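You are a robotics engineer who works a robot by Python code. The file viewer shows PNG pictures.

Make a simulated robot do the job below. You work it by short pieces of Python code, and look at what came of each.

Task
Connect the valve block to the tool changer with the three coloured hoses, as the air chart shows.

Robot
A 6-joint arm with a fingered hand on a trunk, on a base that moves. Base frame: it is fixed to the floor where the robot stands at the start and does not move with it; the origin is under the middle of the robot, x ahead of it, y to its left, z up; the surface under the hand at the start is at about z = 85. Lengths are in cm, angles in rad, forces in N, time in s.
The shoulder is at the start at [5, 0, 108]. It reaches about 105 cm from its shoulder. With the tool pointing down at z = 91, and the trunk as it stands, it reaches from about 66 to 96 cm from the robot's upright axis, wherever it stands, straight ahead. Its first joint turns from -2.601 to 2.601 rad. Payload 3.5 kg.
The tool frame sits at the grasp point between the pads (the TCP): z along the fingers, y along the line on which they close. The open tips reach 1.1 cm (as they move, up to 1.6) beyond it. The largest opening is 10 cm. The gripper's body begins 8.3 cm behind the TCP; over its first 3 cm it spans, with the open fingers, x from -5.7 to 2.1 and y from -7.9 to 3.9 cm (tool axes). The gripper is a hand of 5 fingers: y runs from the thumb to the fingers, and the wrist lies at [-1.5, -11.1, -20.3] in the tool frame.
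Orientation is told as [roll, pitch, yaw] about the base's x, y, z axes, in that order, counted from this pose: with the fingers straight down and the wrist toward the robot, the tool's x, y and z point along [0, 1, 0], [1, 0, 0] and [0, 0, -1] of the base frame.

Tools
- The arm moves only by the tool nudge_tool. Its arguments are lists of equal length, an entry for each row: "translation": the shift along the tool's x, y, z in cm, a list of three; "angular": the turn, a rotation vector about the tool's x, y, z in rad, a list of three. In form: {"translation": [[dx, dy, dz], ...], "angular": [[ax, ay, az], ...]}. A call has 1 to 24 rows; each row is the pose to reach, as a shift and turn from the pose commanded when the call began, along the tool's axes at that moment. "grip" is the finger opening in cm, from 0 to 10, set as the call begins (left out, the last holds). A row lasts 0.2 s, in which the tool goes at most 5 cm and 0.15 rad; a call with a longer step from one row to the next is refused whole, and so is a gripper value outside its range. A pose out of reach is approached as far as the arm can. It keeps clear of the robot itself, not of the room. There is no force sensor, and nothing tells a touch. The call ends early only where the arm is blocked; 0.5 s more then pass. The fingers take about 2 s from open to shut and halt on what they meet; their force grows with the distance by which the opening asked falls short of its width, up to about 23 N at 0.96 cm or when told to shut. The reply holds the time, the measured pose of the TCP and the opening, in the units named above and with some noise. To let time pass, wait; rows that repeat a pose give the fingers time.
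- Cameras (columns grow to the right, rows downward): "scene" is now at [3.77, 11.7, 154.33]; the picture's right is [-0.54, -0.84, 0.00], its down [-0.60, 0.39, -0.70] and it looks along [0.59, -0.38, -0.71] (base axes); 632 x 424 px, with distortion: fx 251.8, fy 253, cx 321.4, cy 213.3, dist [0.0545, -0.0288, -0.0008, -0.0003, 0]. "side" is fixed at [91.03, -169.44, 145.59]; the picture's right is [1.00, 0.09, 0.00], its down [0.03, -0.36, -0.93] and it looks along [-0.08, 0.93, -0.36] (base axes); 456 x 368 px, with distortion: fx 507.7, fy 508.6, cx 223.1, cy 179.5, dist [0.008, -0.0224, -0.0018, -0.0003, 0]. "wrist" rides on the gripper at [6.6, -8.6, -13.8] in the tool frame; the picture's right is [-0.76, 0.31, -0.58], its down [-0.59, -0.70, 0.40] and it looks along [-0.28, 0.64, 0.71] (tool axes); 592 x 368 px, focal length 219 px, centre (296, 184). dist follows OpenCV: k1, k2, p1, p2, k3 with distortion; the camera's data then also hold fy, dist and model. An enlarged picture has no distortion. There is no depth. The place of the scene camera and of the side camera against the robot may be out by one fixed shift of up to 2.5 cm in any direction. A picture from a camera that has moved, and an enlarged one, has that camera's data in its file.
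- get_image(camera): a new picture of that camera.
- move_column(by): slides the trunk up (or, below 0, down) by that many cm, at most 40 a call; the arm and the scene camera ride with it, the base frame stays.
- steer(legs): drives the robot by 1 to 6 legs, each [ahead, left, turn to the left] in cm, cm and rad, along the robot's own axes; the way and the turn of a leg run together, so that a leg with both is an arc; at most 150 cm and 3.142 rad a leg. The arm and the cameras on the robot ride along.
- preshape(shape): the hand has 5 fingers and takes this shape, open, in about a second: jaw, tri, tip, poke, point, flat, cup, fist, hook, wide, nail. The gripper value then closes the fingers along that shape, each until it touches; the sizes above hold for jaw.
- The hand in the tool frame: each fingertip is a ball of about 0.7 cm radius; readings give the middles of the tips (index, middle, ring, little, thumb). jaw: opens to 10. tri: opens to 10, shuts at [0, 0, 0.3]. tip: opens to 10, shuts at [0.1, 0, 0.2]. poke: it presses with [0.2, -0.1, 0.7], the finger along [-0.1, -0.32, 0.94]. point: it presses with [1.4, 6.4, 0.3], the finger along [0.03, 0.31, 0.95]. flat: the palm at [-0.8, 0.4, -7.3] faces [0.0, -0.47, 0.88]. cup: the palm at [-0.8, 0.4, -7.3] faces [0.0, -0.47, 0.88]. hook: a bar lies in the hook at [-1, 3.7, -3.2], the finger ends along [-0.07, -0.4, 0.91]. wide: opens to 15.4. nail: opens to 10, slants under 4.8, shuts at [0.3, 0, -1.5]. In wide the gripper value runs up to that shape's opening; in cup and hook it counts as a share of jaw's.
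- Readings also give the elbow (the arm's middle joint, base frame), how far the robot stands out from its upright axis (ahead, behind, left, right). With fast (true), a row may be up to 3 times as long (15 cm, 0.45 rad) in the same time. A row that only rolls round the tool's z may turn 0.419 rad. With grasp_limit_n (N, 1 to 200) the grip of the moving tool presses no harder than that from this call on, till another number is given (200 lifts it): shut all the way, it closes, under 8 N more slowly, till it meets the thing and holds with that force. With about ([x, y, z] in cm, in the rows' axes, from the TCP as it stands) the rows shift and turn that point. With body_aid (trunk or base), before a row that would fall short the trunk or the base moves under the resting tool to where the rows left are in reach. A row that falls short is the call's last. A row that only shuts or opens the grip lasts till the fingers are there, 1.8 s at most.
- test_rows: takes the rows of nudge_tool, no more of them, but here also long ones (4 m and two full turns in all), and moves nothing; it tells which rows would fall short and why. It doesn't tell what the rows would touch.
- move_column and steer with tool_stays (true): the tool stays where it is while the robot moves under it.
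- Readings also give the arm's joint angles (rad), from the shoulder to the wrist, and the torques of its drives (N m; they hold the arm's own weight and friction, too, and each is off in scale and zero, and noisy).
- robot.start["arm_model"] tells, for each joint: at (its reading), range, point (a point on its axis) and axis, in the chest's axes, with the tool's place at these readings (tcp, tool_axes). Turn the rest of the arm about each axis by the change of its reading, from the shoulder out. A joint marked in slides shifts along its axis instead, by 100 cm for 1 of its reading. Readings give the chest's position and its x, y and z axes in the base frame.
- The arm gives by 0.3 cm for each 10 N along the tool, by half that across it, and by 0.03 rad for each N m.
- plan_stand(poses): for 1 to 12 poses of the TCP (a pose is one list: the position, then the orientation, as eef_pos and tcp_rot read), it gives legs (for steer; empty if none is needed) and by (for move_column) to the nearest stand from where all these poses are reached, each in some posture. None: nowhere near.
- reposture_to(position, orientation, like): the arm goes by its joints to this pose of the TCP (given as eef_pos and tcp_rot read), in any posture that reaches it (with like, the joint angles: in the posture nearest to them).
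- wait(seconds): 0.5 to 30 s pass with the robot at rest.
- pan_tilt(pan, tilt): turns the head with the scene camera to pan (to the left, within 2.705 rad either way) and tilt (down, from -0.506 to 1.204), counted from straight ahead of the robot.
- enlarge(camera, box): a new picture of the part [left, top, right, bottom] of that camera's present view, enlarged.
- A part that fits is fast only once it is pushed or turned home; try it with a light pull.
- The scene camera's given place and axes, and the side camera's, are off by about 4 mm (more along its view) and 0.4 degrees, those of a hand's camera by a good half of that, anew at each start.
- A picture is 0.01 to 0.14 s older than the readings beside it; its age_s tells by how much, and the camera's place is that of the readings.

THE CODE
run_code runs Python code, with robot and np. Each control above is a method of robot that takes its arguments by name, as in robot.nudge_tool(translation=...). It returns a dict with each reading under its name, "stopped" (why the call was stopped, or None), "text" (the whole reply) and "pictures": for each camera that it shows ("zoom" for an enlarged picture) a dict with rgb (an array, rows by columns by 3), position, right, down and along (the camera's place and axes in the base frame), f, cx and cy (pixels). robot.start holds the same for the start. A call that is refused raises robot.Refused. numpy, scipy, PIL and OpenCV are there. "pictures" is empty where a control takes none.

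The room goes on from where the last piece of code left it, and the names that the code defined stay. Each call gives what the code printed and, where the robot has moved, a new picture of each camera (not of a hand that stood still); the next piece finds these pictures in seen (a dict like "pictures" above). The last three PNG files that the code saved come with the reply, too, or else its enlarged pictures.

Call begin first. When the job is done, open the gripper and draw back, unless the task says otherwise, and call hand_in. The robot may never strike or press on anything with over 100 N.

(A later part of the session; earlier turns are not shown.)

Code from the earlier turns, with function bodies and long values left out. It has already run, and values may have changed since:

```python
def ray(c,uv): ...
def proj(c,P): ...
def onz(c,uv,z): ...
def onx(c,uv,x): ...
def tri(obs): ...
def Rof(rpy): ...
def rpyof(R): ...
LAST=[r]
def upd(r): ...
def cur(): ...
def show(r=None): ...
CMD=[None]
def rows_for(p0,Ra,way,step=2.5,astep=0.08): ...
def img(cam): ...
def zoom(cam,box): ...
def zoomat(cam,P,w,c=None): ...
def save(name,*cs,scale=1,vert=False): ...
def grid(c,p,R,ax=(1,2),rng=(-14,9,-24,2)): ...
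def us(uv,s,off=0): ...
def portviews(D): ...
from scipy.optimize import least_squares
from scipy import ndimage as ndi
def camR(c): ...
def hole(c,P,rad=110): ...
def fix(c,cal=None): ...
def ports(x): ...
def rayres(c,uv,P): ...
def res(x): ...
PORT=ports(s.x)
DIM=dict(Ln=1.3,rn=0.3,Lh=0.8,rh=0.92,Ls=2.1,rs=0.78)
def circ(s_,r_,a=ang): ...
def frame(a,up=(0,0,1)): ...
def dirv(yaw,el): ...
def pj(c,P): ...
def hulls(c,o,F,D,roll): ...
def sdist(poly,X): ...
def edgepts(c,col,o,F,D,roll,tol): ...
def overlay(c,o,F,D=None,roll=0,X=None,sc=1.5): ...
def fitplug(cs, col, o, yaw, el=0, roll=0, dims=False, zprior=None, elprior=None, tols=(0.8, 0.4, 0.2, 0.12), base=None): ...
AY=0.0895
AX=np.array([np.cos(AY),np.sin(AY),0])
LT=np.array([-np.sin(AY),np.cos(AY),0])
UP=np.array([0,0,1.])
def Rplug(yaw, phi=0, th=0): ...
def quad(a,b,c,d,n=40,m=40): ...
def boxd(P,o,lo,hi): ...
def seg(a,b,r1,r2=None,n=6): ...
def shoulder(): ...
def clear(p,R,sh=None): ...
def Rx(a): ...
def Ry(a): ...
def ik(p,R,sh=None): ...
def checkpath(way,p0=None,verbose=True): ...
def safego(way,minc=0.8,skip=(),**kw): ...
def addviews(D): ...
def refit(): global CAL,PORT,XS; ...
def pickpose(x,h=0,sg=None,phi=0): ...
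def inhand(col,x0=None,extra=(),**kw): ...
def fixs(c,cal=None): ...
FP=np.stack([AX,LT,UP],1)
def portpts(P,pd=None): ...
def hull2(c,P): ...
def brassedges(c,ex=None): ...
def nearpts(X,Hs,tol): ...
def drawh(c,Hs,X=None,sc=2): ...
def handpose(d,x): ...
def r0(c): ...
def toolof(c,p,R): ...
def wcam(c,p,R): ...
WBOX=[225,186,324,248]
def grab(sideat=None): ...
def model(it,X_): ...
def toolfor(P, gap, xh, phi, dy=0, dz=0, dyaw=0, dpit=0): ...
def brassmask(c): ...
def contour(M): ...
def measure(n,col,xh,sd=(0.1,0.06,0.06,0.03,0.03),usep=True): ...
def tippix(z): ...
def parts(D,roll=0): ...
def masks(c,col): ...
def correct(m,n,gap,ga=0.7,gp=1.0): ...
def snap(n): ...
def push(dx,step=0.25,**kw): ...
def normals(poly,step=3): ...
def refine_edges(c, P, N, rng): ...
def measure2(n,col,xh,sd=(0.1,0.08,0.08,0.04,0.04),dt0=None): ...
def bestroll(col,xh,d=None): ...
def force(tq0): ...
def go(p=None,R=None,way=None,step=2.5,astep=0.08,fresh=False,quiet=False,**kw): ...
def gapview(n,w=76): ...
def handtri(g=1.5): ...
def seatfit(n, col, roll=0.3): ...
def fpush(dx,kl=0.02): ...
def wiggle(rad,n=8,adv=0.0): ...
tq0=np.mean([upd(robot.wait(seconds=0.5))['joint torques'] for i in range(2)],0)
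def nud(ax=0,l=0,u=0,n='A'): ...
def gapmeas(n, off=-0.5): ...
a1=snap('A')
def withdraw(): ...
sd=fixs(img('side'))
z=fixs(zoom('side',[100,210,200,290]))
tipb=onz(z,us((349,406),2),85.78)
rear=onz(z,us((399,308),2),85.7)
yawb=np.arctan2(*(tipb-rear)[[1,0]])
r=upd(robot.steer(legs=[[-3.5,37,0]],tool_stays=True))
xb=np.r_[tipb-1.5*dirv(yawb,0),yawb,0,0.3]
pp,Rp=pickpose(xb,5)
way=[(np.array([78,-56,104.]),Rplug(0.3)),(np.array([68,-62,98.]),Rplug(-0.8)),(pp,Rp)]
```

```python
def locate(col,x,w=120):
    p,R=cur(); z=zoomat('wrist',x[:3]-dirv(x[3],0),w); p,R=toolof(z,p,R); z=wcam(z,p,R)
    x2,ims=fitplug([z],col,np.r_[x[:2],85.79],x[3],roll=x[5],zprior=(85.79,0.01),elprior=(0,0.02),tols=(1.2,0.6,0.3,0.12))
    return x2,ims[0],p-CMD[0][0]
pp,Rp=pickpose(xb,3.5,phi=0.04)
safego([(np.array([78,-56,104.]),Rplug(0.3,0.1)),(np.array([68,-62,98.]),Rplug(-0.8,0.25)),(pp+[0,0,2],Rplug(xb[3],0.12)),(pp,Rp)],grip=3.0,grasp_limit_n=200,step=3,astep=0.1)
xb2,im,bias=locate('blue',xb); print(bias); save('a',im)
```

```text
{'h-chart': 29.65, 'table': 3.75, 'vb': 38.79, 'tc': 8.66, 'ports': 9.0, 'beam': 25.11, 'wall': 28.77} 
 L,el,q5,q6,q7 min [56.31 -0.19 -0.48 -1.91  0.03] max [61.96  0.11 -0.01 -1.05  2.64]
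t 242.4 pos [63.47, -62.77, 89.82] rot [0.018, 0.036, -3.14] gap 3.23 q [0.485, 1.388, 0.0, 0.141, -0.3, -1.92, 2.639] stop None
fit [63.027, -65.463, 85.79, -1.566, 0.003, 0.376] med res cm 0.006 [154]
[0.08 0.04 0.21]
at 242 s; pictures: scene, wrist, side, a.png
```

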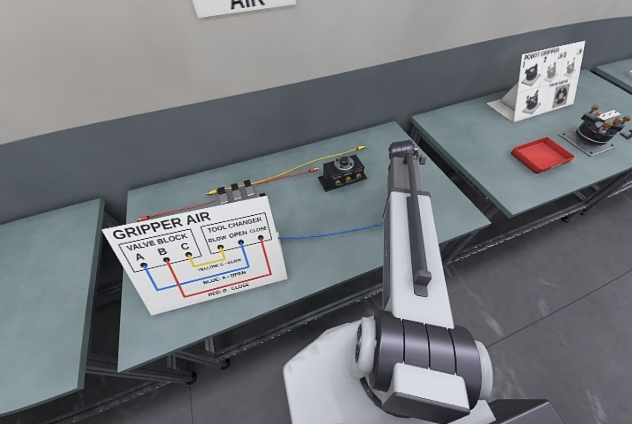

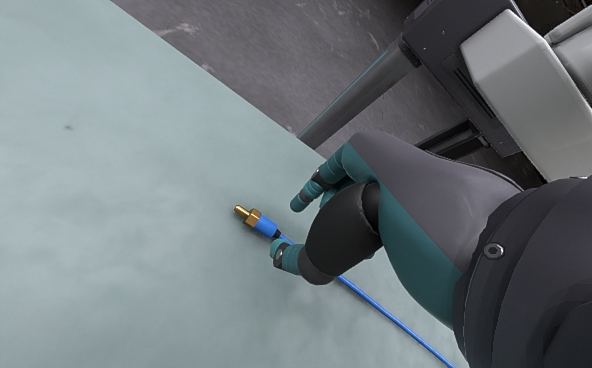

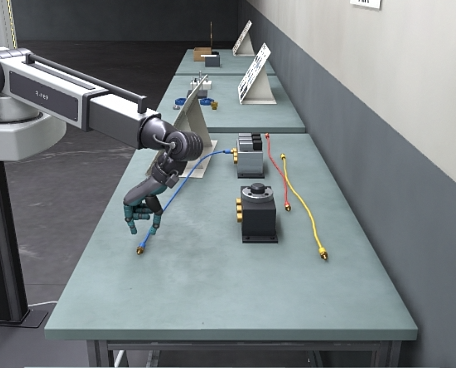

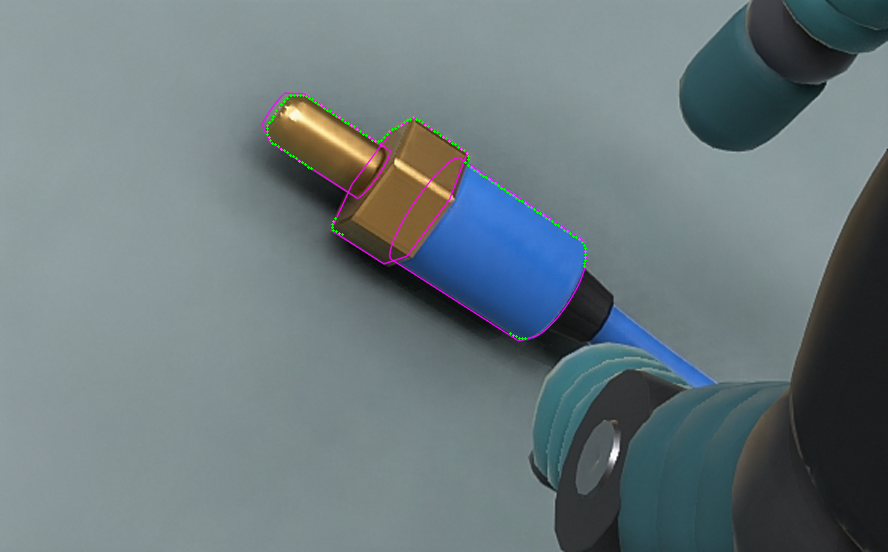

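```python
DIM.update(Ln=1.46,Lh=0.85,Ls=2.03)
def pick(x,bias,col,sg=2.0,phi=0.0):
    pp,Rp=pickpose(x,0,sg,phi); pp=pp-bias+[0,0,-0.05]
    safego([(pp+[0,0,1.5],Rp),(pp,Rp)],skip=('table',),step=0.8)
    go(grip=0,grasp_limit_n=6,quiet=True); upd(robot.wait(seconds=0.7))
    go(grip=0,grasp_limit_n=200,quiet=True); upd(robot.wait(seconds=0.5)); print(LAST[0]['fingertips'],LAST[0]['finger_gap'])
    return pp,Rp
def inhand2(col,xh,side=True):
    d=grab(); cw=wcam(d['w'],d['p'],d['R']); cs=fixs(d['s']); x=np.r_[0,0,0,xh]
    def mod(x):
        o,F=handpose(d,x[3:]); return o,F,hulls(cw,o,F,DIM,x[8]),hulls(cs,o+x[:3],F,DIM,x[8])
    for tol in [0.6,0.3,0.15]:
        o,F,Hw,Hs=mod(x); Xw,kw=edgepts(cw,col,o,F,DIM,x[8],tol); Xw=Xw[::2]
        Xs,ks=edgepts(cs,col,o+x[:3],F,DIM,x[8],tol)
        if not side: Xs=Xs[:0]
        def rs(x):
            o,F,Hw,Hs=mod(x); out=[(np.min([sdist(h,Xw) for h in Hw],0)+.5)/kw/0.03]
            if len(Xs): out.append((np.min([sdist(h,Xs) for h in Hs],0)+1)/ks/0.04)
            return np.concatenate(out+[np.tile(x[:3]/0.08,3),np.tile((x[3:8]-xh[:5])/np.array([.3,.15,.15,.1,.08]),3)])
        x=min([least_squares(rs,x+np.r_[np.zeros(8),r0],loss='soft_l1',max_nfev=15) for r0 in ([0,.35,.7] if tol==0.3 else [0])],key=lambda s:s.cost).x
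    o,F,Hw,Hs=mod(x); print('inhand',x[3:].round(3).tolist(),'side shift',x[:3].round(2),len(Xw),len(Xs))
    u,v=proj(cs,o).astype(int); i2=drawh(cs,Hs,Xs,3)[max(0,3*v-276):3*v+276,max(0,3*u-300):3*u+300]
    i1=drawh(cw,Hw,Xw,1.5); h=min(len(i1),len(i2))
    return x[3:],np.hstack([i1[:h],i2[:h]])
pp,Rp=pick(xb2,bias,'blue',phi=0.02)
a0=zoom('wrist',WBOX)
safego([(pp+[0,0.8,2],Rp),(pp+[1,3,5],Rplug(-1.4,0.15)),(np.array([69,-56,93.]),Rplug(-0.7,0.2)),(PORT['OPEN']-8*AX+2*UP,Rplug(AY,0.2))],skip=('table',),step=1.5)
xh,im=inhand2('blue',np.array([2.05,0,-0.3,0,0,0.38])); save('a',im); save('b',a0)
```

```text
{'h-chart': 40.0, 'table': 0.02, 'vb': 46.46, 'tc': 12.43, 'ports': 9.0, 'beam': 30.38, 'wall': 41.74} 
 L,el,q5,q6,q7 min [62.31 -0.25 -0.32 -1.9   2.64] max [63.04 -0.21 -0.31 -1.87  2.64]
t 243.9 pos [62.92, -63.53, 86.09] rot [0.02, 0.021, -3.138] gap 3.31 q [0.496, 1.328, 0.0, 0.15, -0.311, -1.874, 2.646] stop None
[[0.06, 1.72, 0.33], [-0.77, -1.52, -4.81], [-2.26, -1.94, -5.44], [-3.16, -1.76, -6.21], [-0.24, -0.6, 0.19]] 1.18
{'h-chart': 21.66, 'table': 1.02, 'vb': 30.95, 'tc': 7.57, 'ports': 7.28, 'beam': 19.28, 'wall': 33.61} 
 L,el,q5,q6,q7 min [55.71 -0.23 -0.45 -1.9   1.4 ] max [62.66 -0.12 -0.29 -1.32  2.65]
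t 253.9 pos [76.95, -49.07, 91.75] rot [-0.001, 0.198, -1.481] gap 1.0 q [0.176, 1.429, 0.0, 0.086, -0.445, -1.332, 1.395] stop None
inhand [2.182, -0.688, -0.429, 0.058, 0.073, 0.494] side shift [-0.01  0.02  0.06] 111 73
at 254 s; pictures: scene, wrist, side, a.png, b.png
```

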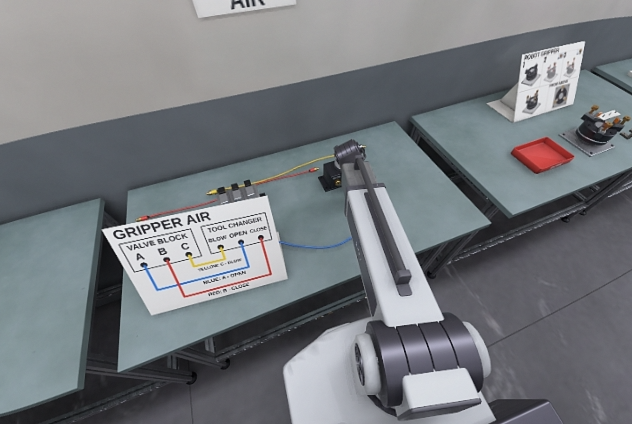

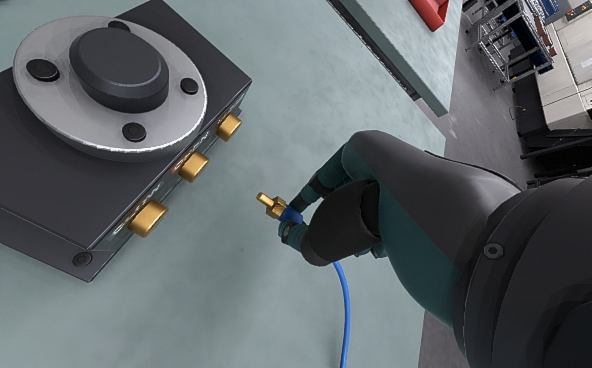

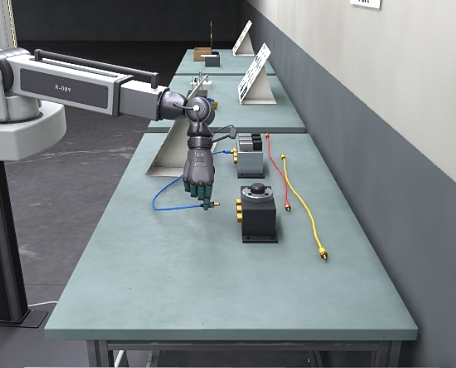

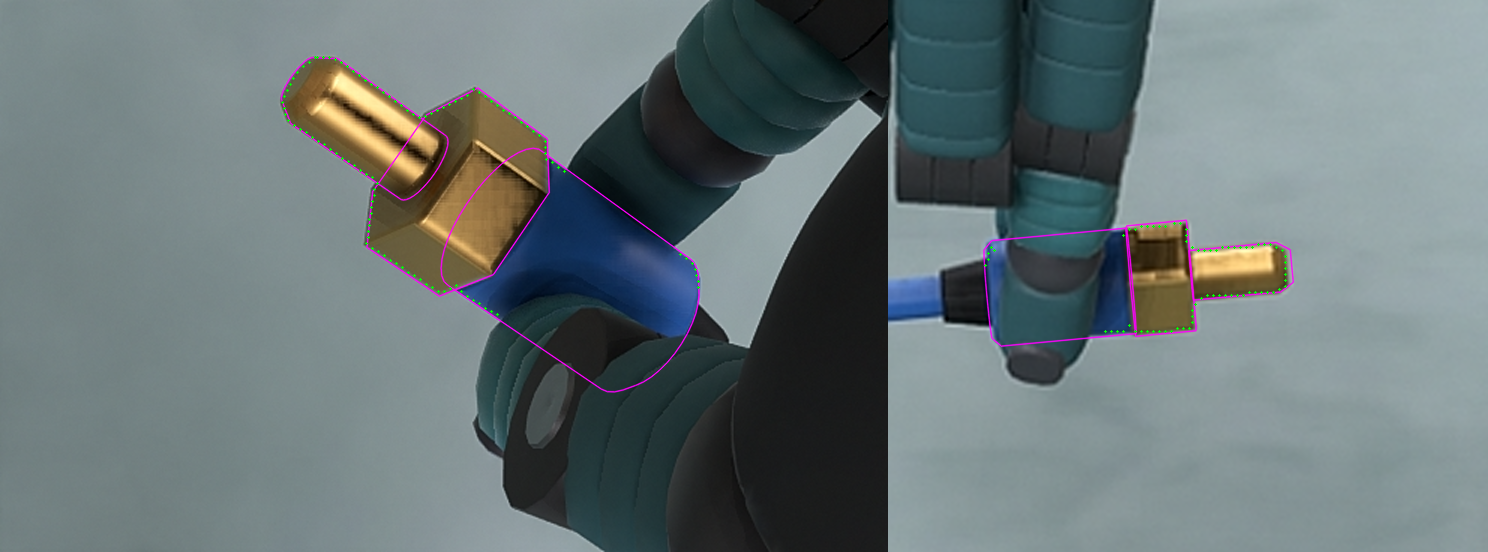

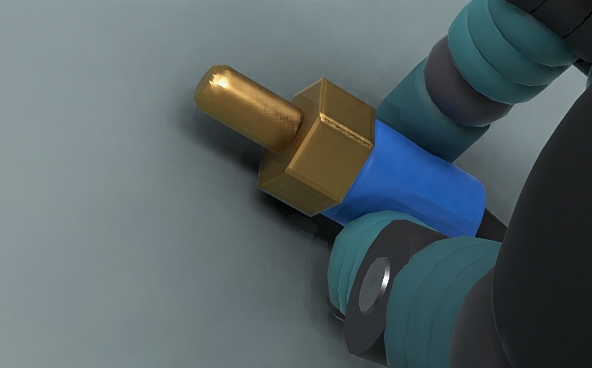

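```python
def align(n,col,xh,iters=3,gap=0.35,tol=0.07):
    for i in range(iters+1):
        m=measure2(n,col,xh); xh=m['xh']
        if (np.hypot(*m['e'][1:])<tol and np.hypot(*m['a'][1:])<0.04 and abs(m['e'][0]+gap)<0.25) or i==iters: break
        t=correct(m,n,gap,ga=0.7); go(way=[t],step=0.5,astep=0.03,quiet=True)
    return m
b_=cur()[0]-CMD[0][0]
t=toolfor(PORT['OPEN'],0.7,xh,0.2); safego([(t[0]-b_,t[1])],step=1.2)
m=align('OPEN','blue',xh,iters=2); save('a',m['im'],scale=1.2)
```

```text
{'h-chart': 21.71, 'table': 3.85, 'vb': 28.6, 'tc': 3.33, 'ports': 3.31, 'beam': 17.56, 'wall': 28.34} 
 L,el,q5,q6,q7 min [58.38 -0.16 -0.46 -1.42  1.41] max [62.14 -0.15 -0.45 -1.36  1.44]
t 255.1 pos [80.67, -47.77, 90.16] rot [-0.084, 0.194, -1.54] gap 0.98 q [0.138, 1.417, 0.0, 0.141, -0.464, -1.431, 1.442] stop None
OPEN tip(ax,left,up) [-0.79  0.36 -0.09] axis left,up [0.013, -0.001] | dtool [-0.18  0.1   0.03] inhand [2.16, -0.654, -0.482, 0.072, 0.07, 0.435] 111 67 73
 fine: tip [-0.81  0.35 -0.09] axis [0.009, -0.011] | dtool [-0.19  0.1   0.06] inhand [2.154, -0.664, -0.502, 0.066, 0.061, 0.394, -0.048, -1.155] 49 48 62
OPEN tip(ax,left,up) [-0.44  0.04 -0.01] axis left,up [0.008, 0.007] | dtool [-0.16  0.09  0.19] inhand [2.147, -0.661, -0.504, 0.075, 0.069, 0.441] 111 66 70
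 fine: tip [-0.45  0.03 -0.03] axis [0.003, -0.004] | dtool [-0.17  0.09  0.21] inhand [2.145, -0.672, -0.525, 0.068, 0.06, 0.401, 0.031, -1.26] 47 48 56
at 256 s; pictures: scene, wrist, side, a.png
```

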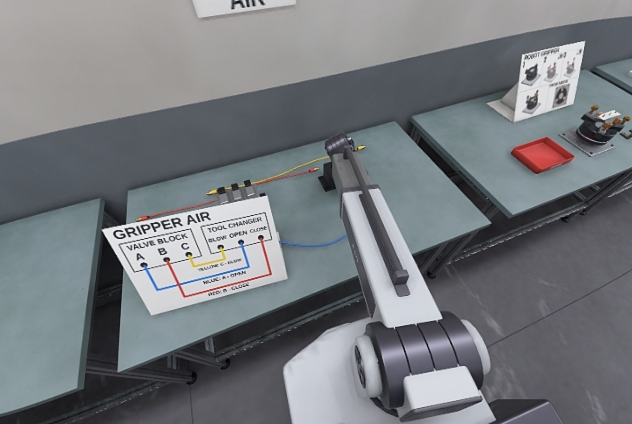

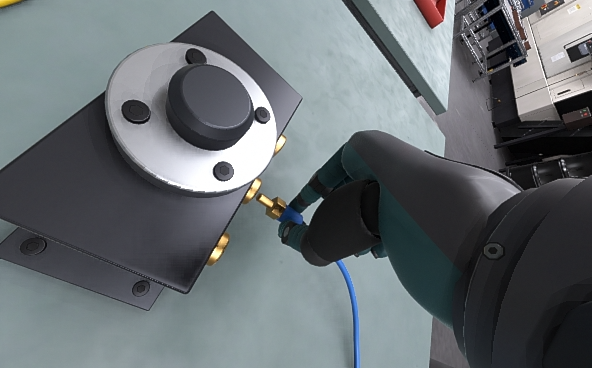

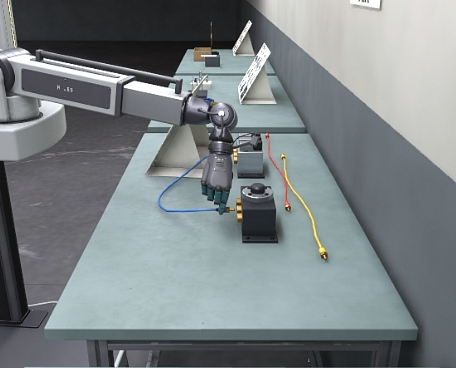

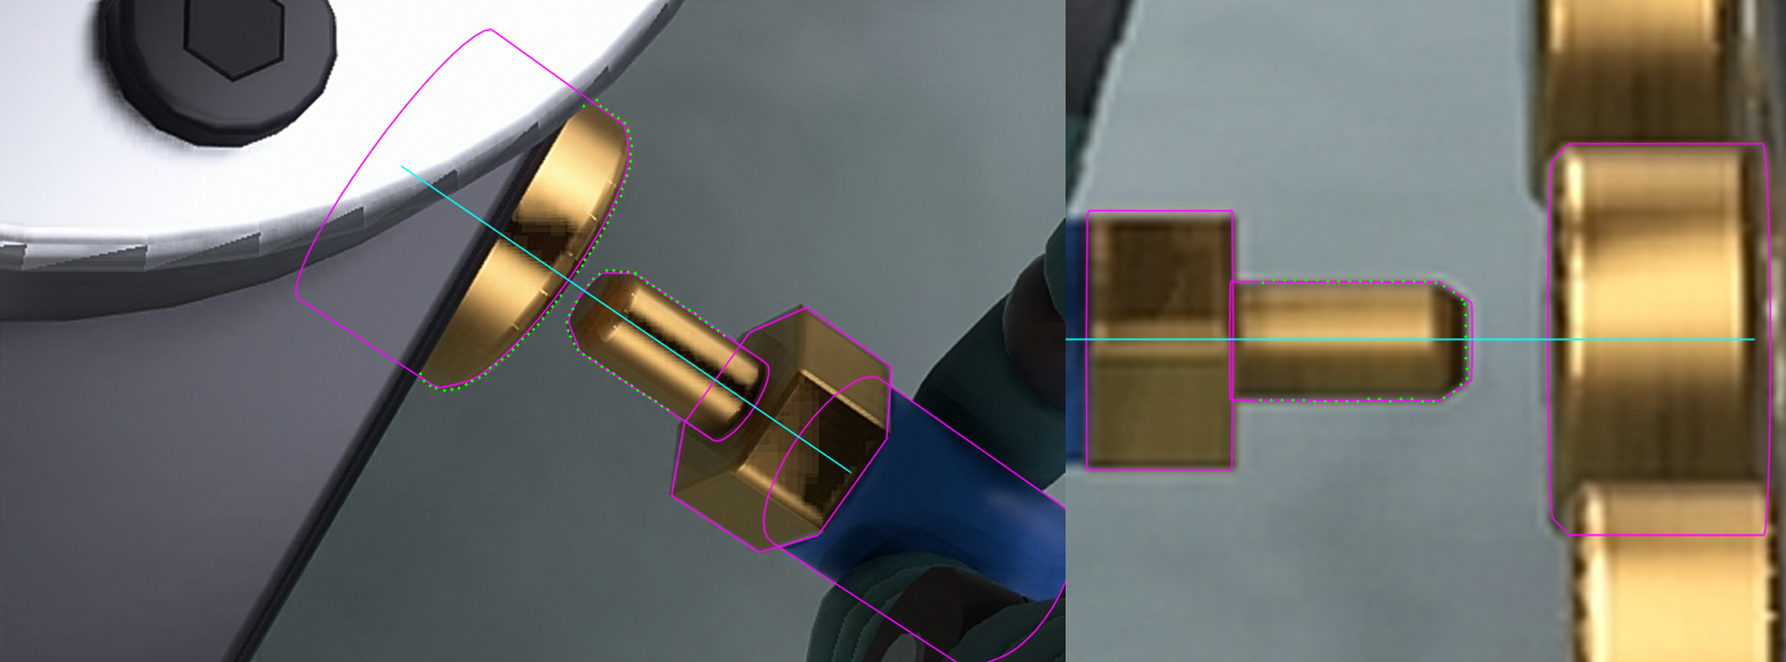

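```python
def firstpush(n,gap,fmax=12,nmax=8):
    global tq0
    tq0=np.mean([LAST[0]['joint torques'],upd(robot.wait(seconds=0.5))['joint torques']],0)
    ims=[]; nud(gap+0.25,0,0,n)
    for i in range(nmax):
        f=nud(0.22,0,0,n)
        if i%2==0: ims.append(snap(n))
        if f[0]>fmax: break
    ims.append(snap(n)); return ims
ims=firstpush('OPEN',0.45); save('a',*ims[-3:],vert=True)
```

```text
F [ 1.4  0.2 -0.2] tcp [ 77.12 -55.06  90.15] tips [-0.03, 1.8, 0.36] [0.01, -0.59, 0.2] gap [0.05, 1.15, 2.05]
F [3.6 0.4 0.3] tcp [ 77.19 -55.11  90.21] tips [-0.03, 1.8, 0.36] [0.01, -0.59, 0.2] gap [0.05, 1.03, 1.93]
F [5.7 0.9 0.8] tcp [ 77.39 -55.15  90.21] tips [-0.03, 1.8, 0.36] [0.01, -0.59, 0.2] gap [0.05, 0.91, 1.83]
F [5.3 0.9 0.7] tcp [ 77.67 -55.15  90.38] tips [-0.03, 1.8, 0.36] [0.01, -0.59, 0.2] gap [0.05, 0.71, 1.61]
F [7.6 0.1 1.4] tcp [ 77.75 -55.16  90.24] tips [-0.03, 1.8, 0.36] [0.01, -0.59, 0.2] gap [0.05, 0.59, 1.49]
F [10.8  1.5  0.8] tcp [ 77.91 -55.18  90.16] tips [-0.03, 1.8, 0.36] [-0.12, -0.56, 0.22] gap [0.05, 0.49, 1.39]
F [12.6  1.   0.5] tcp [ 77.99 -55.16  90.19] tips [-0.03, 1.8, 0.36] [-0.24, -0.51, 0.18] gap [0.05, 0.47, 1.37]
at 261 s; pictures: scene, wrist, side, a.png
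```

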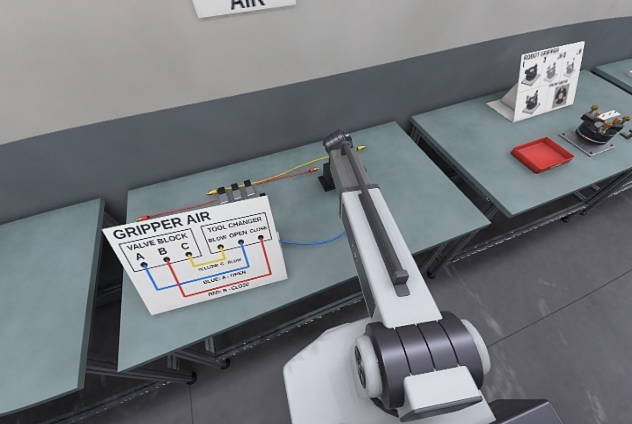

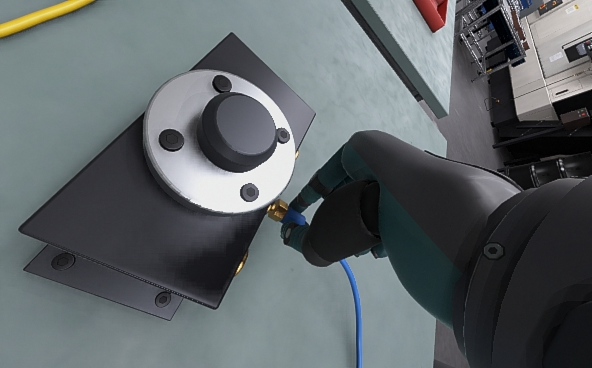

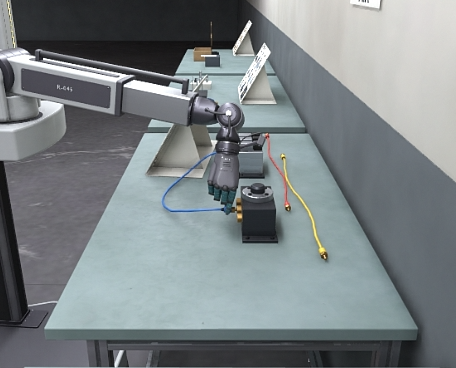

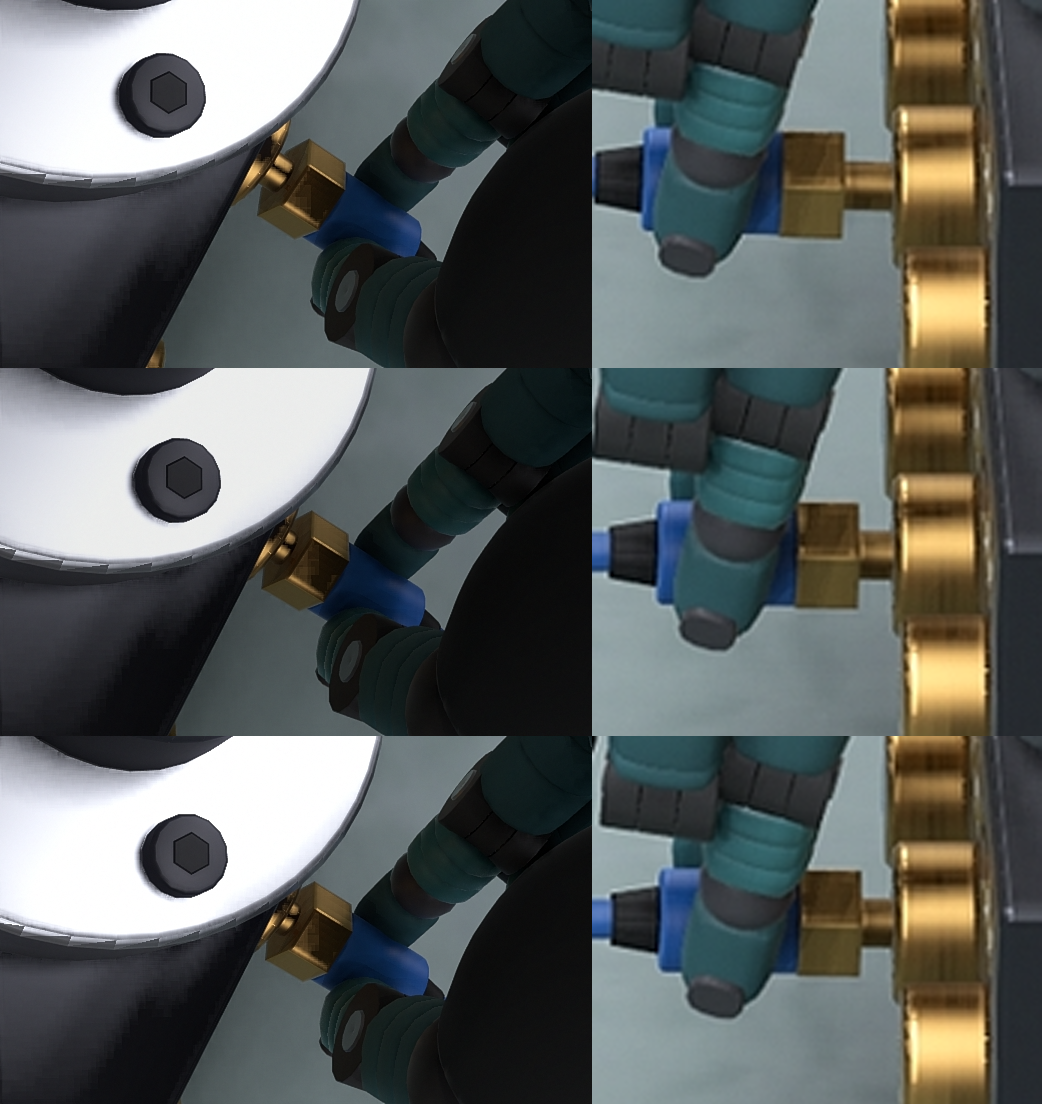

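```python
def regrip(n,xh,phi,gap,unload,el=-0.03,open_=2.6):
    global tq0
    nud(-unload,0,0,n); go(grip=open_,quiet=True)
    p,R=cur(); off=CMD[0][0]-toolfor(PORT[n],-(DIM['Ln']-gap),xh,phi)[0]
    off=off-AX*(off@AX)+AX*0.0
    print('off',off@FP)
    xg=np.array([3.6,0,-0.3,0,el,0])
    pg,Rg=toolfor(PORT[n],-(DIM['Ln']-gap),xg,phi); pg=pg+off+AX*((CMD[0][0]-p)@AX+0.17)
    safego([(pg,Rg)],skip=('ports','table'),step=0.5,astep=0.03)
    tq0=np.mean([upd(robot.wait(seconds=0.5))['joint torques'] for i in range(2)],0)
regrip('OPEN',m['xh'],0.2,0.47,0.55,open_=3.2)
seatfit.gap=0.47
save('a',seatfit('OPEN','blue',0.4),snap('OPEN'),vert=True)
```

```text
F [ 3.  -0.8 -0.3] tcp [ 77.75 -55.06  90.27] tips [0.15, 1.69, 0.31] [-0.02, -0.65, 0.23] gap [0.05, 0.47, 1.37]
off [ 0.   -0.18 -0.26]
{'h-chart': 22.54, 'table': 3.3, 'vb': 29.15, 'tc': 2.52, 'ports': 2.32, 'beam': 18.07, 'wall': 28.2} 
 L,el,q5,q6,q7 min [60.19 -0.17 -0.45 -1.35  1.44] max [62.   -0.16 -0.44 -1.28  1.44]
t 264.3 pos [81.0, -48.82, 89.6] rot [0.031, 0.195, -1.485] gap 3.55 q [0.164, 1.401, 0.0, 0.124, -0.447, -1.292, 1.44] stop None
seat fit [-0.2   0.16  0.07  0.62  0.56  0.01  0.  ] hex front in tool [ 3.42 -0.05  0.34] axis in tool [0.999, -0.016, 0.028] grip pt [ 1.57 -0.02  0.28]
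at 265 s; pictures: scene, wrist, side, a.png
```

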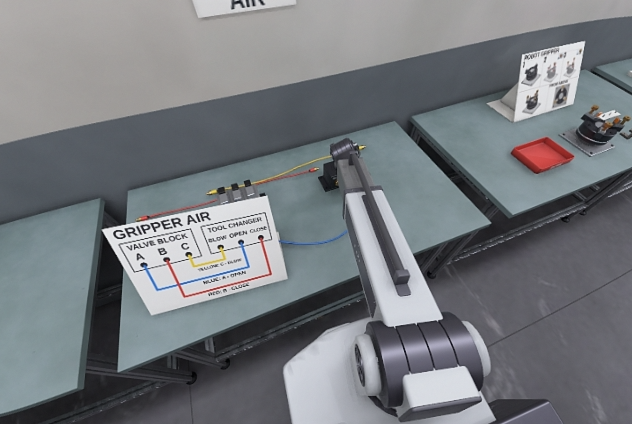

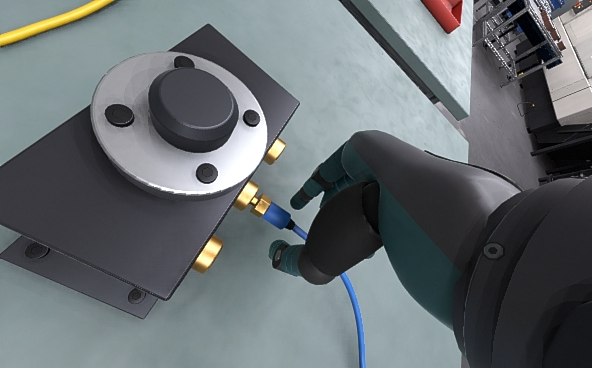

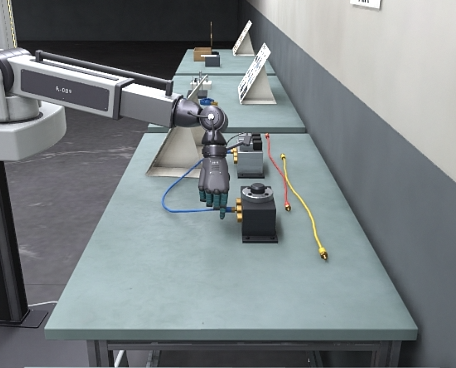

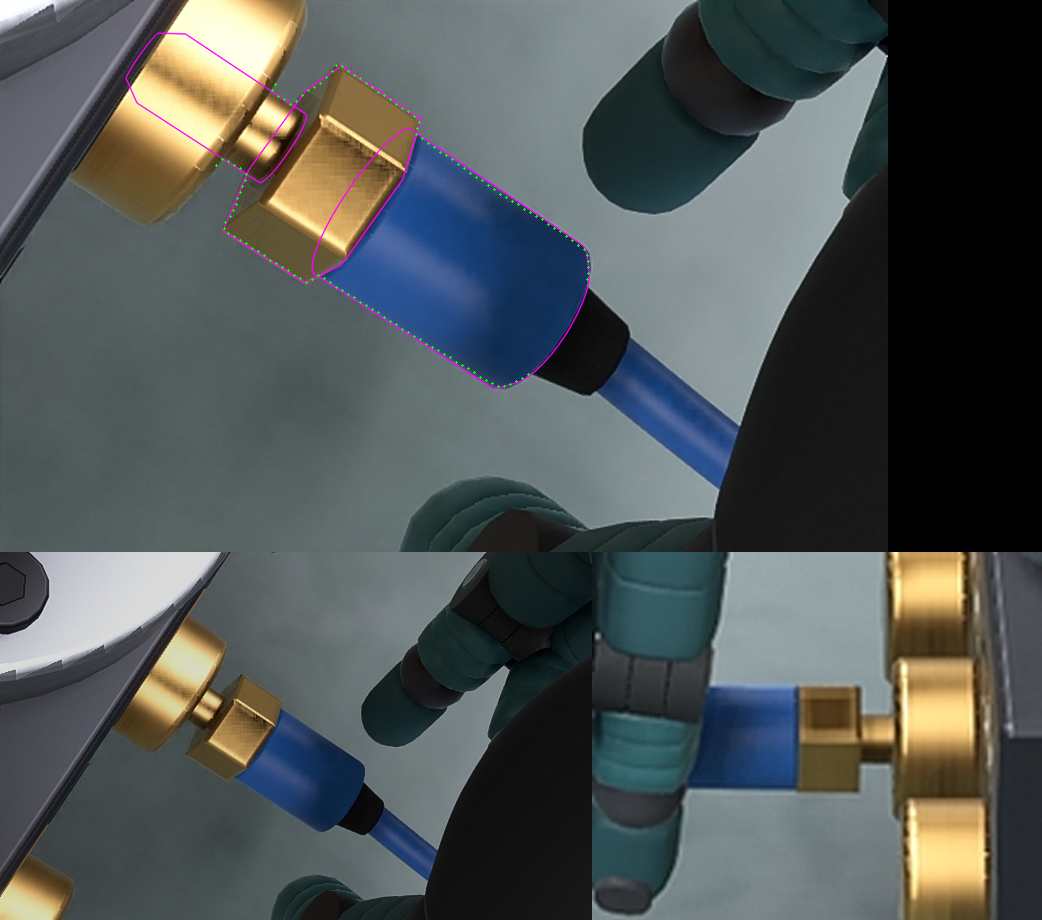

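```python
def shoulderpush(n,nmax=9,fmax=21,side=0.03):
    ims=[]
    go(grip=0,grasp_limit_n=10,quiet=True); upd(robot.wait(seconds=0.7)); print('F',force(tq0),LAST[0]['fingertips'][0],LAST[0]['fingertips'][4]); ims.append(snap(n))
    for i in range(nmax):
        s_=(-CMD[0][1][:,1]*side*(i<6))@FP
        f=nud(0.18,s_[1],s_[2],n)
        if i%3==2: ims.append(snap(n))
        if f[0]>fmax: break
    ims.append(snap(n)); return ims
ims=shoulderpush('OPEN'); save('a',*ims[-4:],vert=True)
```

```text
F [ 2.74 -3.34 -0.94] [0.1, 1.13, 0.22] [-0.15, -0.72, 0.23]
F [ 5.2 -2.4 -1.3] tcp [ 76.39 -55.73  89.71] tips [0.08, 1.16, 0.27] [-0.15, -0.72, 0.23] gap [0.05, 0.41, 1.33]
F [ 8.7 -0.8 -0.8] tcp [ 76.48 -55.64  89.57] tips [0.08, 1.16, 0.27] [-0.15, -0.72, 0.23] gap [0.05, 0.41, 1.31]
F [13.7 -2.   0.6] tcp [ 76.59 -55.62  89.6 ] tips [0.08, 1.16, 0.27] [-0.16, -0.55, 0.11] gap [0.05, 0.41, 1.29]
F [18.  -0.9  1.1] tcp [ 76.58 -55.75  89.53] tips [0.1, 1.21, 0.38] [-0.16, -0.55, 0.11] gap [0.05, 0.39, 1.29]
F [22.3  0.4  1.3] tcp [ 76.64 -55.73  89.53] tips [0.1, 1.21, 0.38] [-0.34, -0.57, 0.13] gap [0.05, 0.39, 1.29]
at 271 s; pictures: scene, wrist, side, a.png
```

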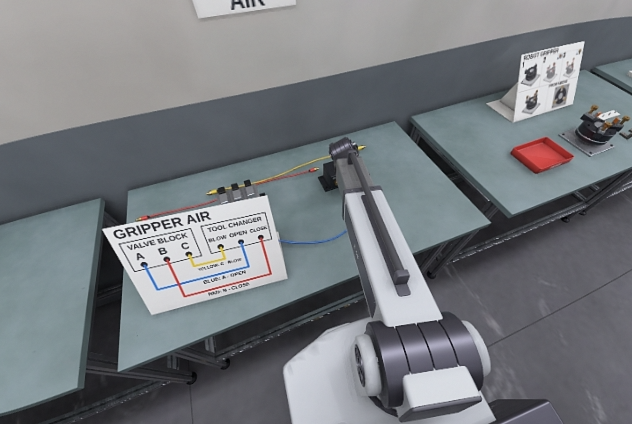

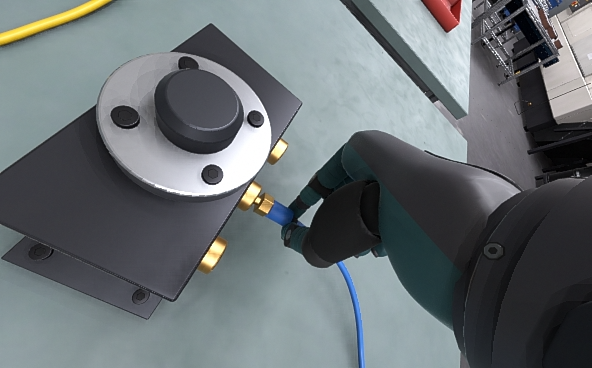

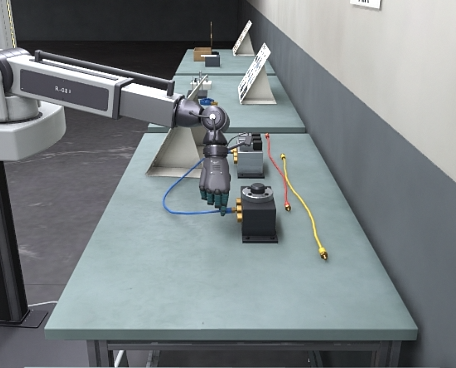

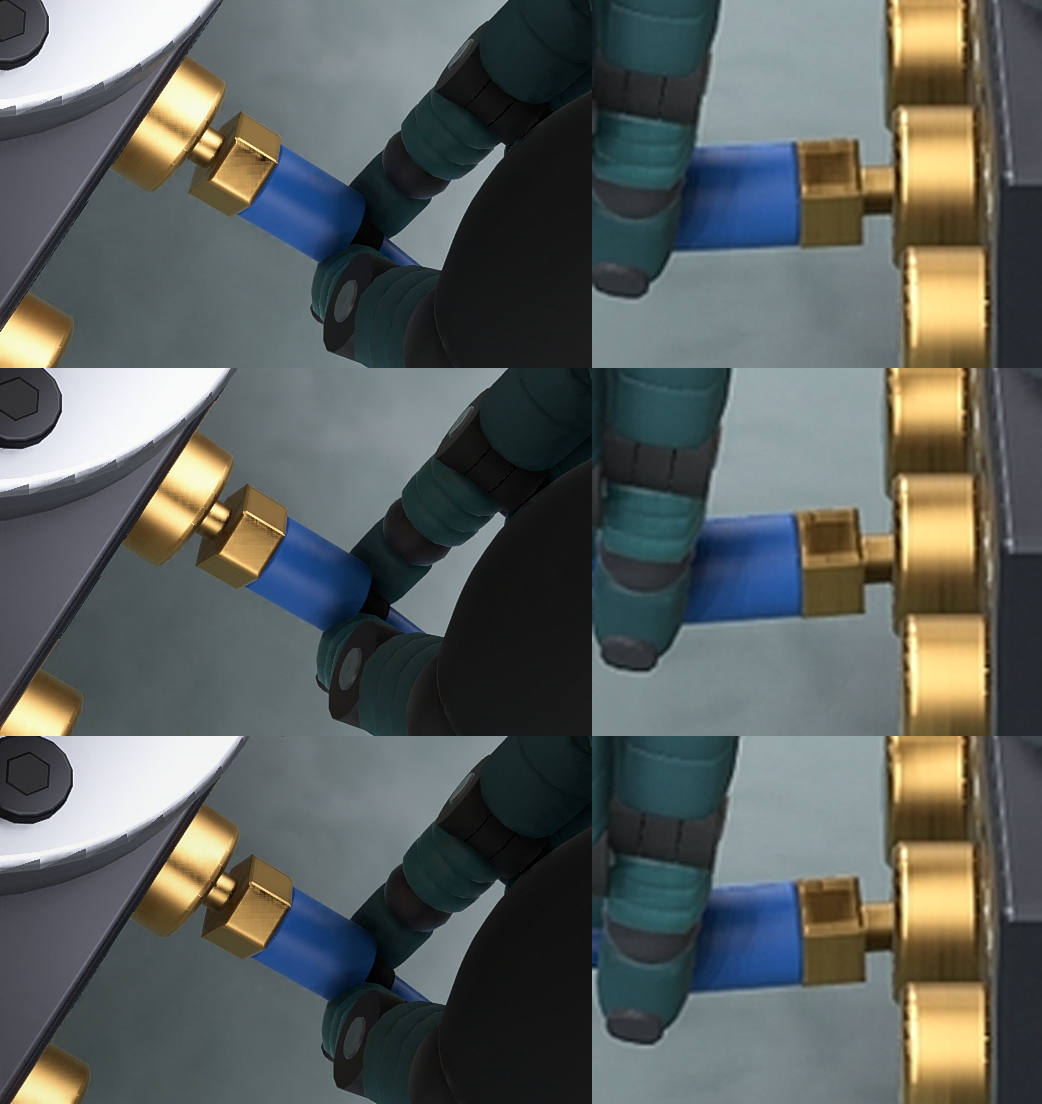

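```python
ims=[]
for i in range(5):
    f=nud(0.0,0.06,0.06,'OPEN'); ims.append(snap('OPEN'))
    if f[0]<15: break
save('a',*ims[-4:],vert=True)
```

```text
F [22.  -0.2  0.8] tcp [ 76.64 -55.73  89.53] tips [0.1, 1.21, 0.38] [-0.34, -0.57, 0.13] gap [0.05, 0.39, 1.29]
F [20.8  1.1  1.8] tcp [ 76.56 -55.74  89.77] tips [0.15, 1.37, 0.28] [-0.34, -0.57, 0.13] gap [0.05, 0.39, 1.29]
F [21.4  3.1  1. ] tcp [ 76.54 -55.59  89.84] tips [0.15, 1.37, 0.28] [-0.3, -0.38, 0.19] gap [0.05, 0.39, 1.29]
F [14.2  2.5  1.6] tcp [ 76.81 -55.47  89.77] tips [0.15, 1.37, 0.28] [-0.21, -0.51, 0.18] gap [0.05, 0.17, 1.07]
at 273 s; pictures: scene, wrist, side, a.png
```

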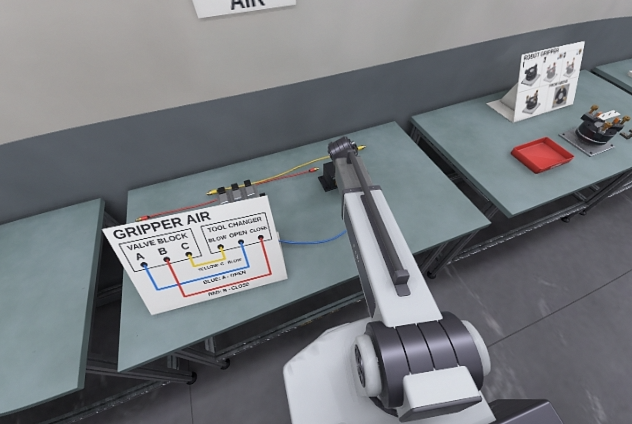

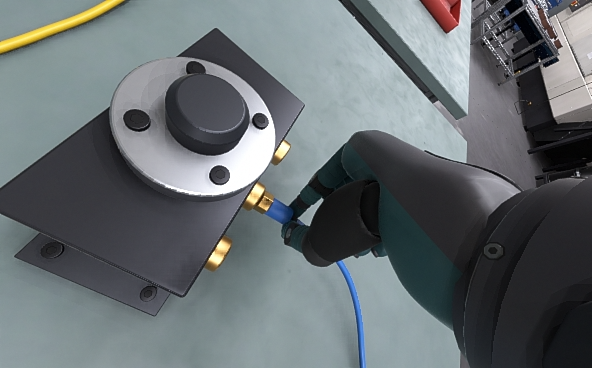

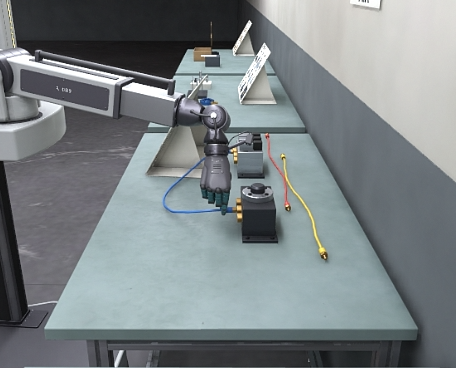

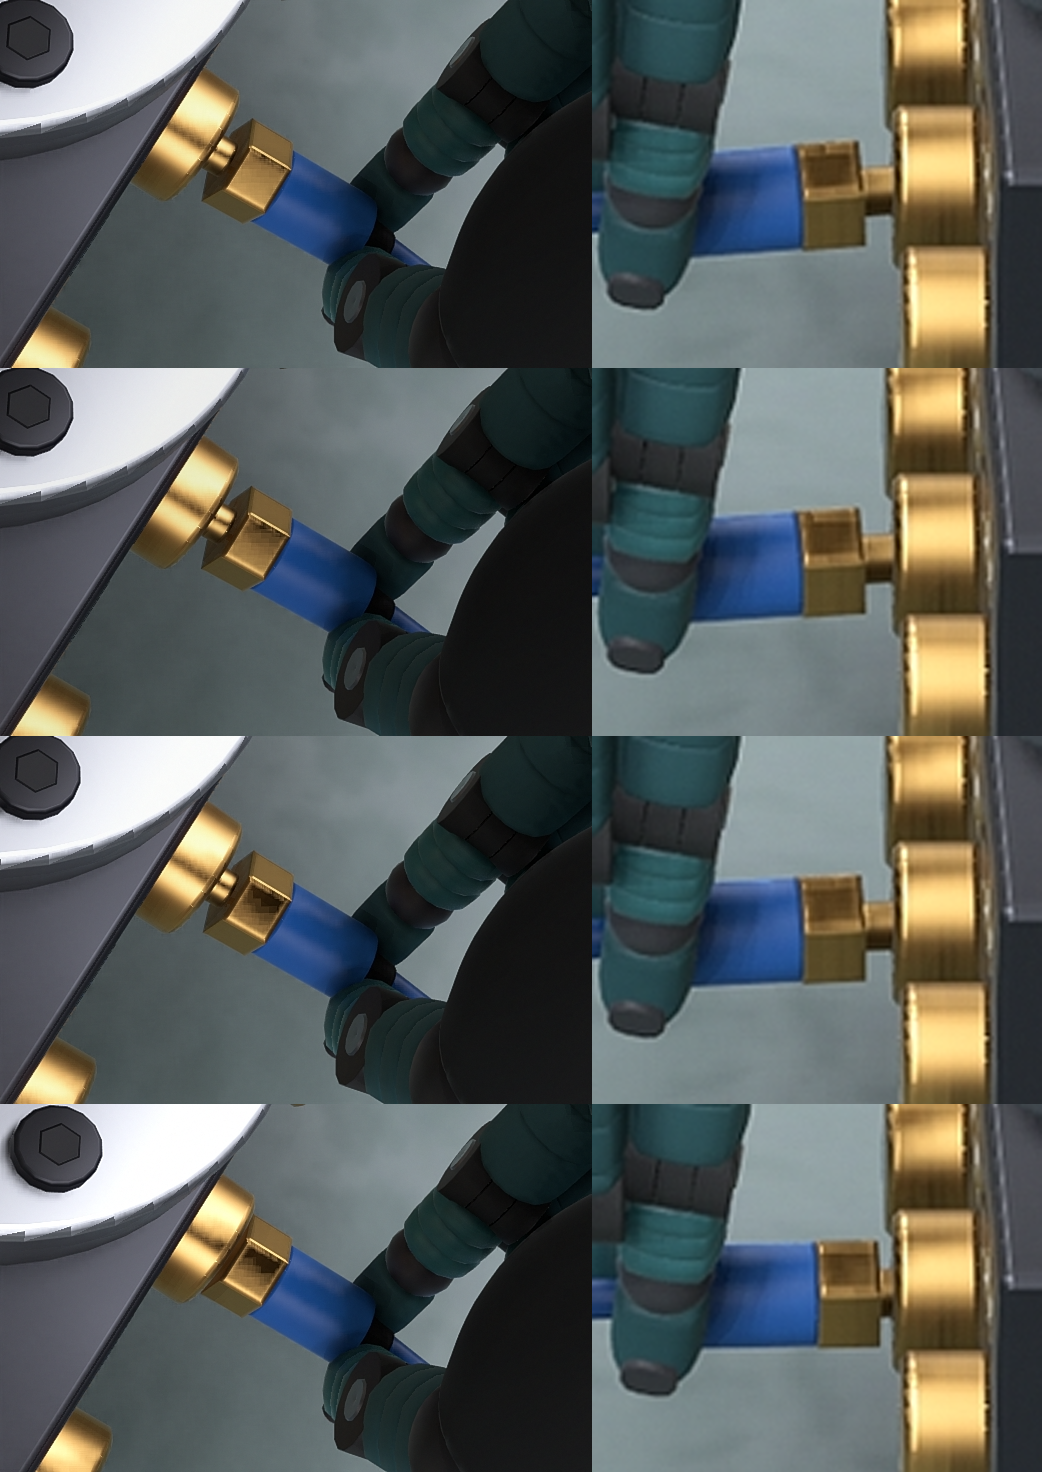

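```python
ims=[]
for i in range(6):
    f=nud(0.15,0.01,0.02,'OPEN')
    if f[0]>22: break
ims.append(snap('OPEN')); save('a',*ims,vert=True)
```

```text
F [14.7  1.6  2.3] tcp [ 77.   -55.5   89.99] tips [0.15, 1.37, 0.28] [-0.21, -0.51, 0.18] gap [0.89]
F [18.5  1.2  2.2] tcp [ 77.03 -55.49  89.97] tips [0.09, 1.43, 0.4] [-0.21, -0.51, 0.18] gap [0.89]
F [22.   1.3  1.7] tcp [ 77.14 -55.52  89.93] tips [0.09, 1.43, 0.4] [-0.29, -0.42, 0.2] gap [0.87]
at 275 s; pictures: scene, wrist, side, a.png
```

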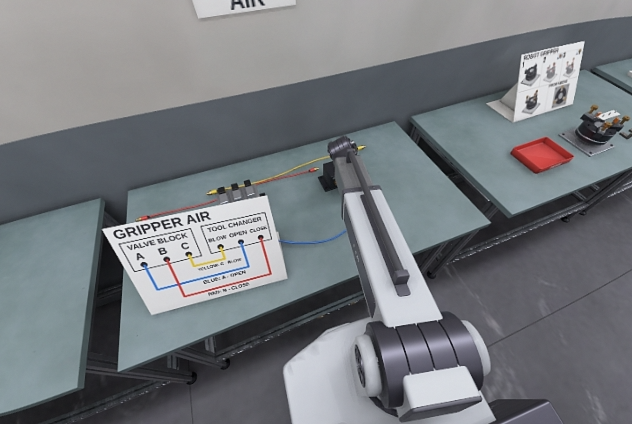

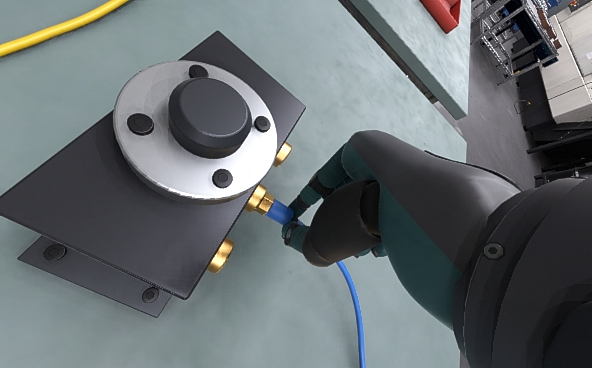

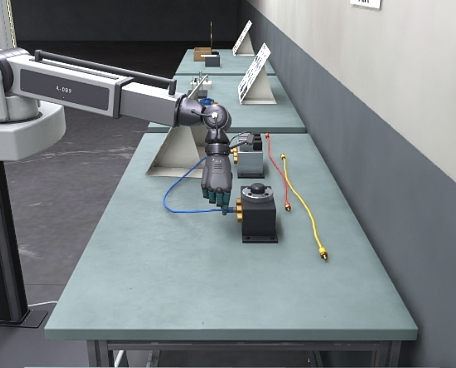

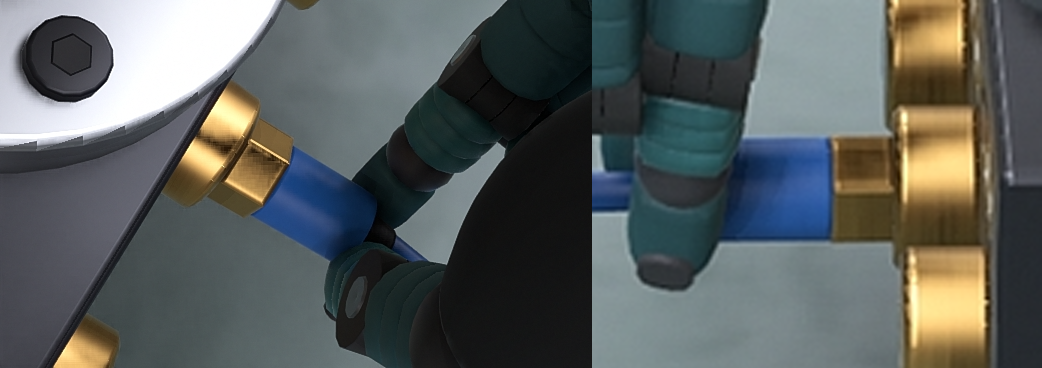

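```python
def pulltest(n,unload=0.9,fwd=1.35):
    global tq0
    nud(-unload,0,0,n); go(grip=2.6,quiet=True)
    p0,Ra=CMD[0]; go(p0+fwd*AX+0.25*Ra[:,1]+0.1*Ra[:,2],Ra,step=0.5,quiet=True)
    tq0=np.mean([upd(robot.wait(seconds=0.5))['joint torques'] for i in range(2)],0)
    go(grip=0,grasp_limit_n=16,quiet=True); upd(robot.wait(seconds=0.5)); a1=snap(n)
    for i in range(4):
        f=nud(-0.15,0,0,n)
        if f[0]<-6: break
    a2=snap(n)
    nud(0.15*(i+1),0,0,n); go(grip=2.8,grasp_limit_n=200,quiet=True); print(gapmeas(n))
    return [a1,a2,snap(n)]
ims=pulltest('OPEN'); save('a',*ims,vert=True)
p0,Ra=CMD[0]
safego([(p0-3*Ra[:,2]-0.3*AX,Ra),(p0-Ra[:,2]*10-1*AX,Ra)],skip=('ports',),step=1.2)
```

```text
F [1.6 0.8 0.5] tcp [ 76.76 -55.4   89.91] tips [0.08, 1.2, 0.33] [-0.11, -0.46, 0.16] gap [0.89]
F [-3.   1.2  1. ] tcp [ 78.2  -55.55  89.71] tips [0.34, 1.05, 0.31] [0.02, -1.34, 0.4] gap [0.95]
F [-3.8  0.3  0.7] tcp [ 77.9  -55.84  89.81] tips [0.64, 1.16, 0.27] [0.17, -1.11, 0.14] gap [0.95]
F [-6.7  0.   1.7] tcp [ 77.86 -55.83  89.84] tips [0.53, 1.07, 0.24] [0.3, -1.29, 0.21] gap [0.95]
F [-2.3 -0.2  0.3] tcp [ 78.12 -55.51  89.77] tips [0.11, 1.11, 0.33] [0.09, -1.31, 0.26] gap [0.97]
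[0.95]
{'h-chart': 23.11, 'table': 4.47, 'vb': 29.92, 'tc': 1.9, 'ports': 1.51, 'beam': 18.45, 'wall': 28.25} 
 L,el,q5,q6,q7 min [60.29 -0.15 -0.44 -1.42  1.34] max [61.64 -0.01 -0.42 -1.3   1.43]
t 287.1 pos [81.76, -50.42, 99.76] rot [0.031, 0.197, -1.486] gap 3.27 q [0.188, 1.569, 0.0, 0.122, -0.429, -1.431, 1.344] stop None
at 287 s; pictures: scene, wrist, side, a.png
```

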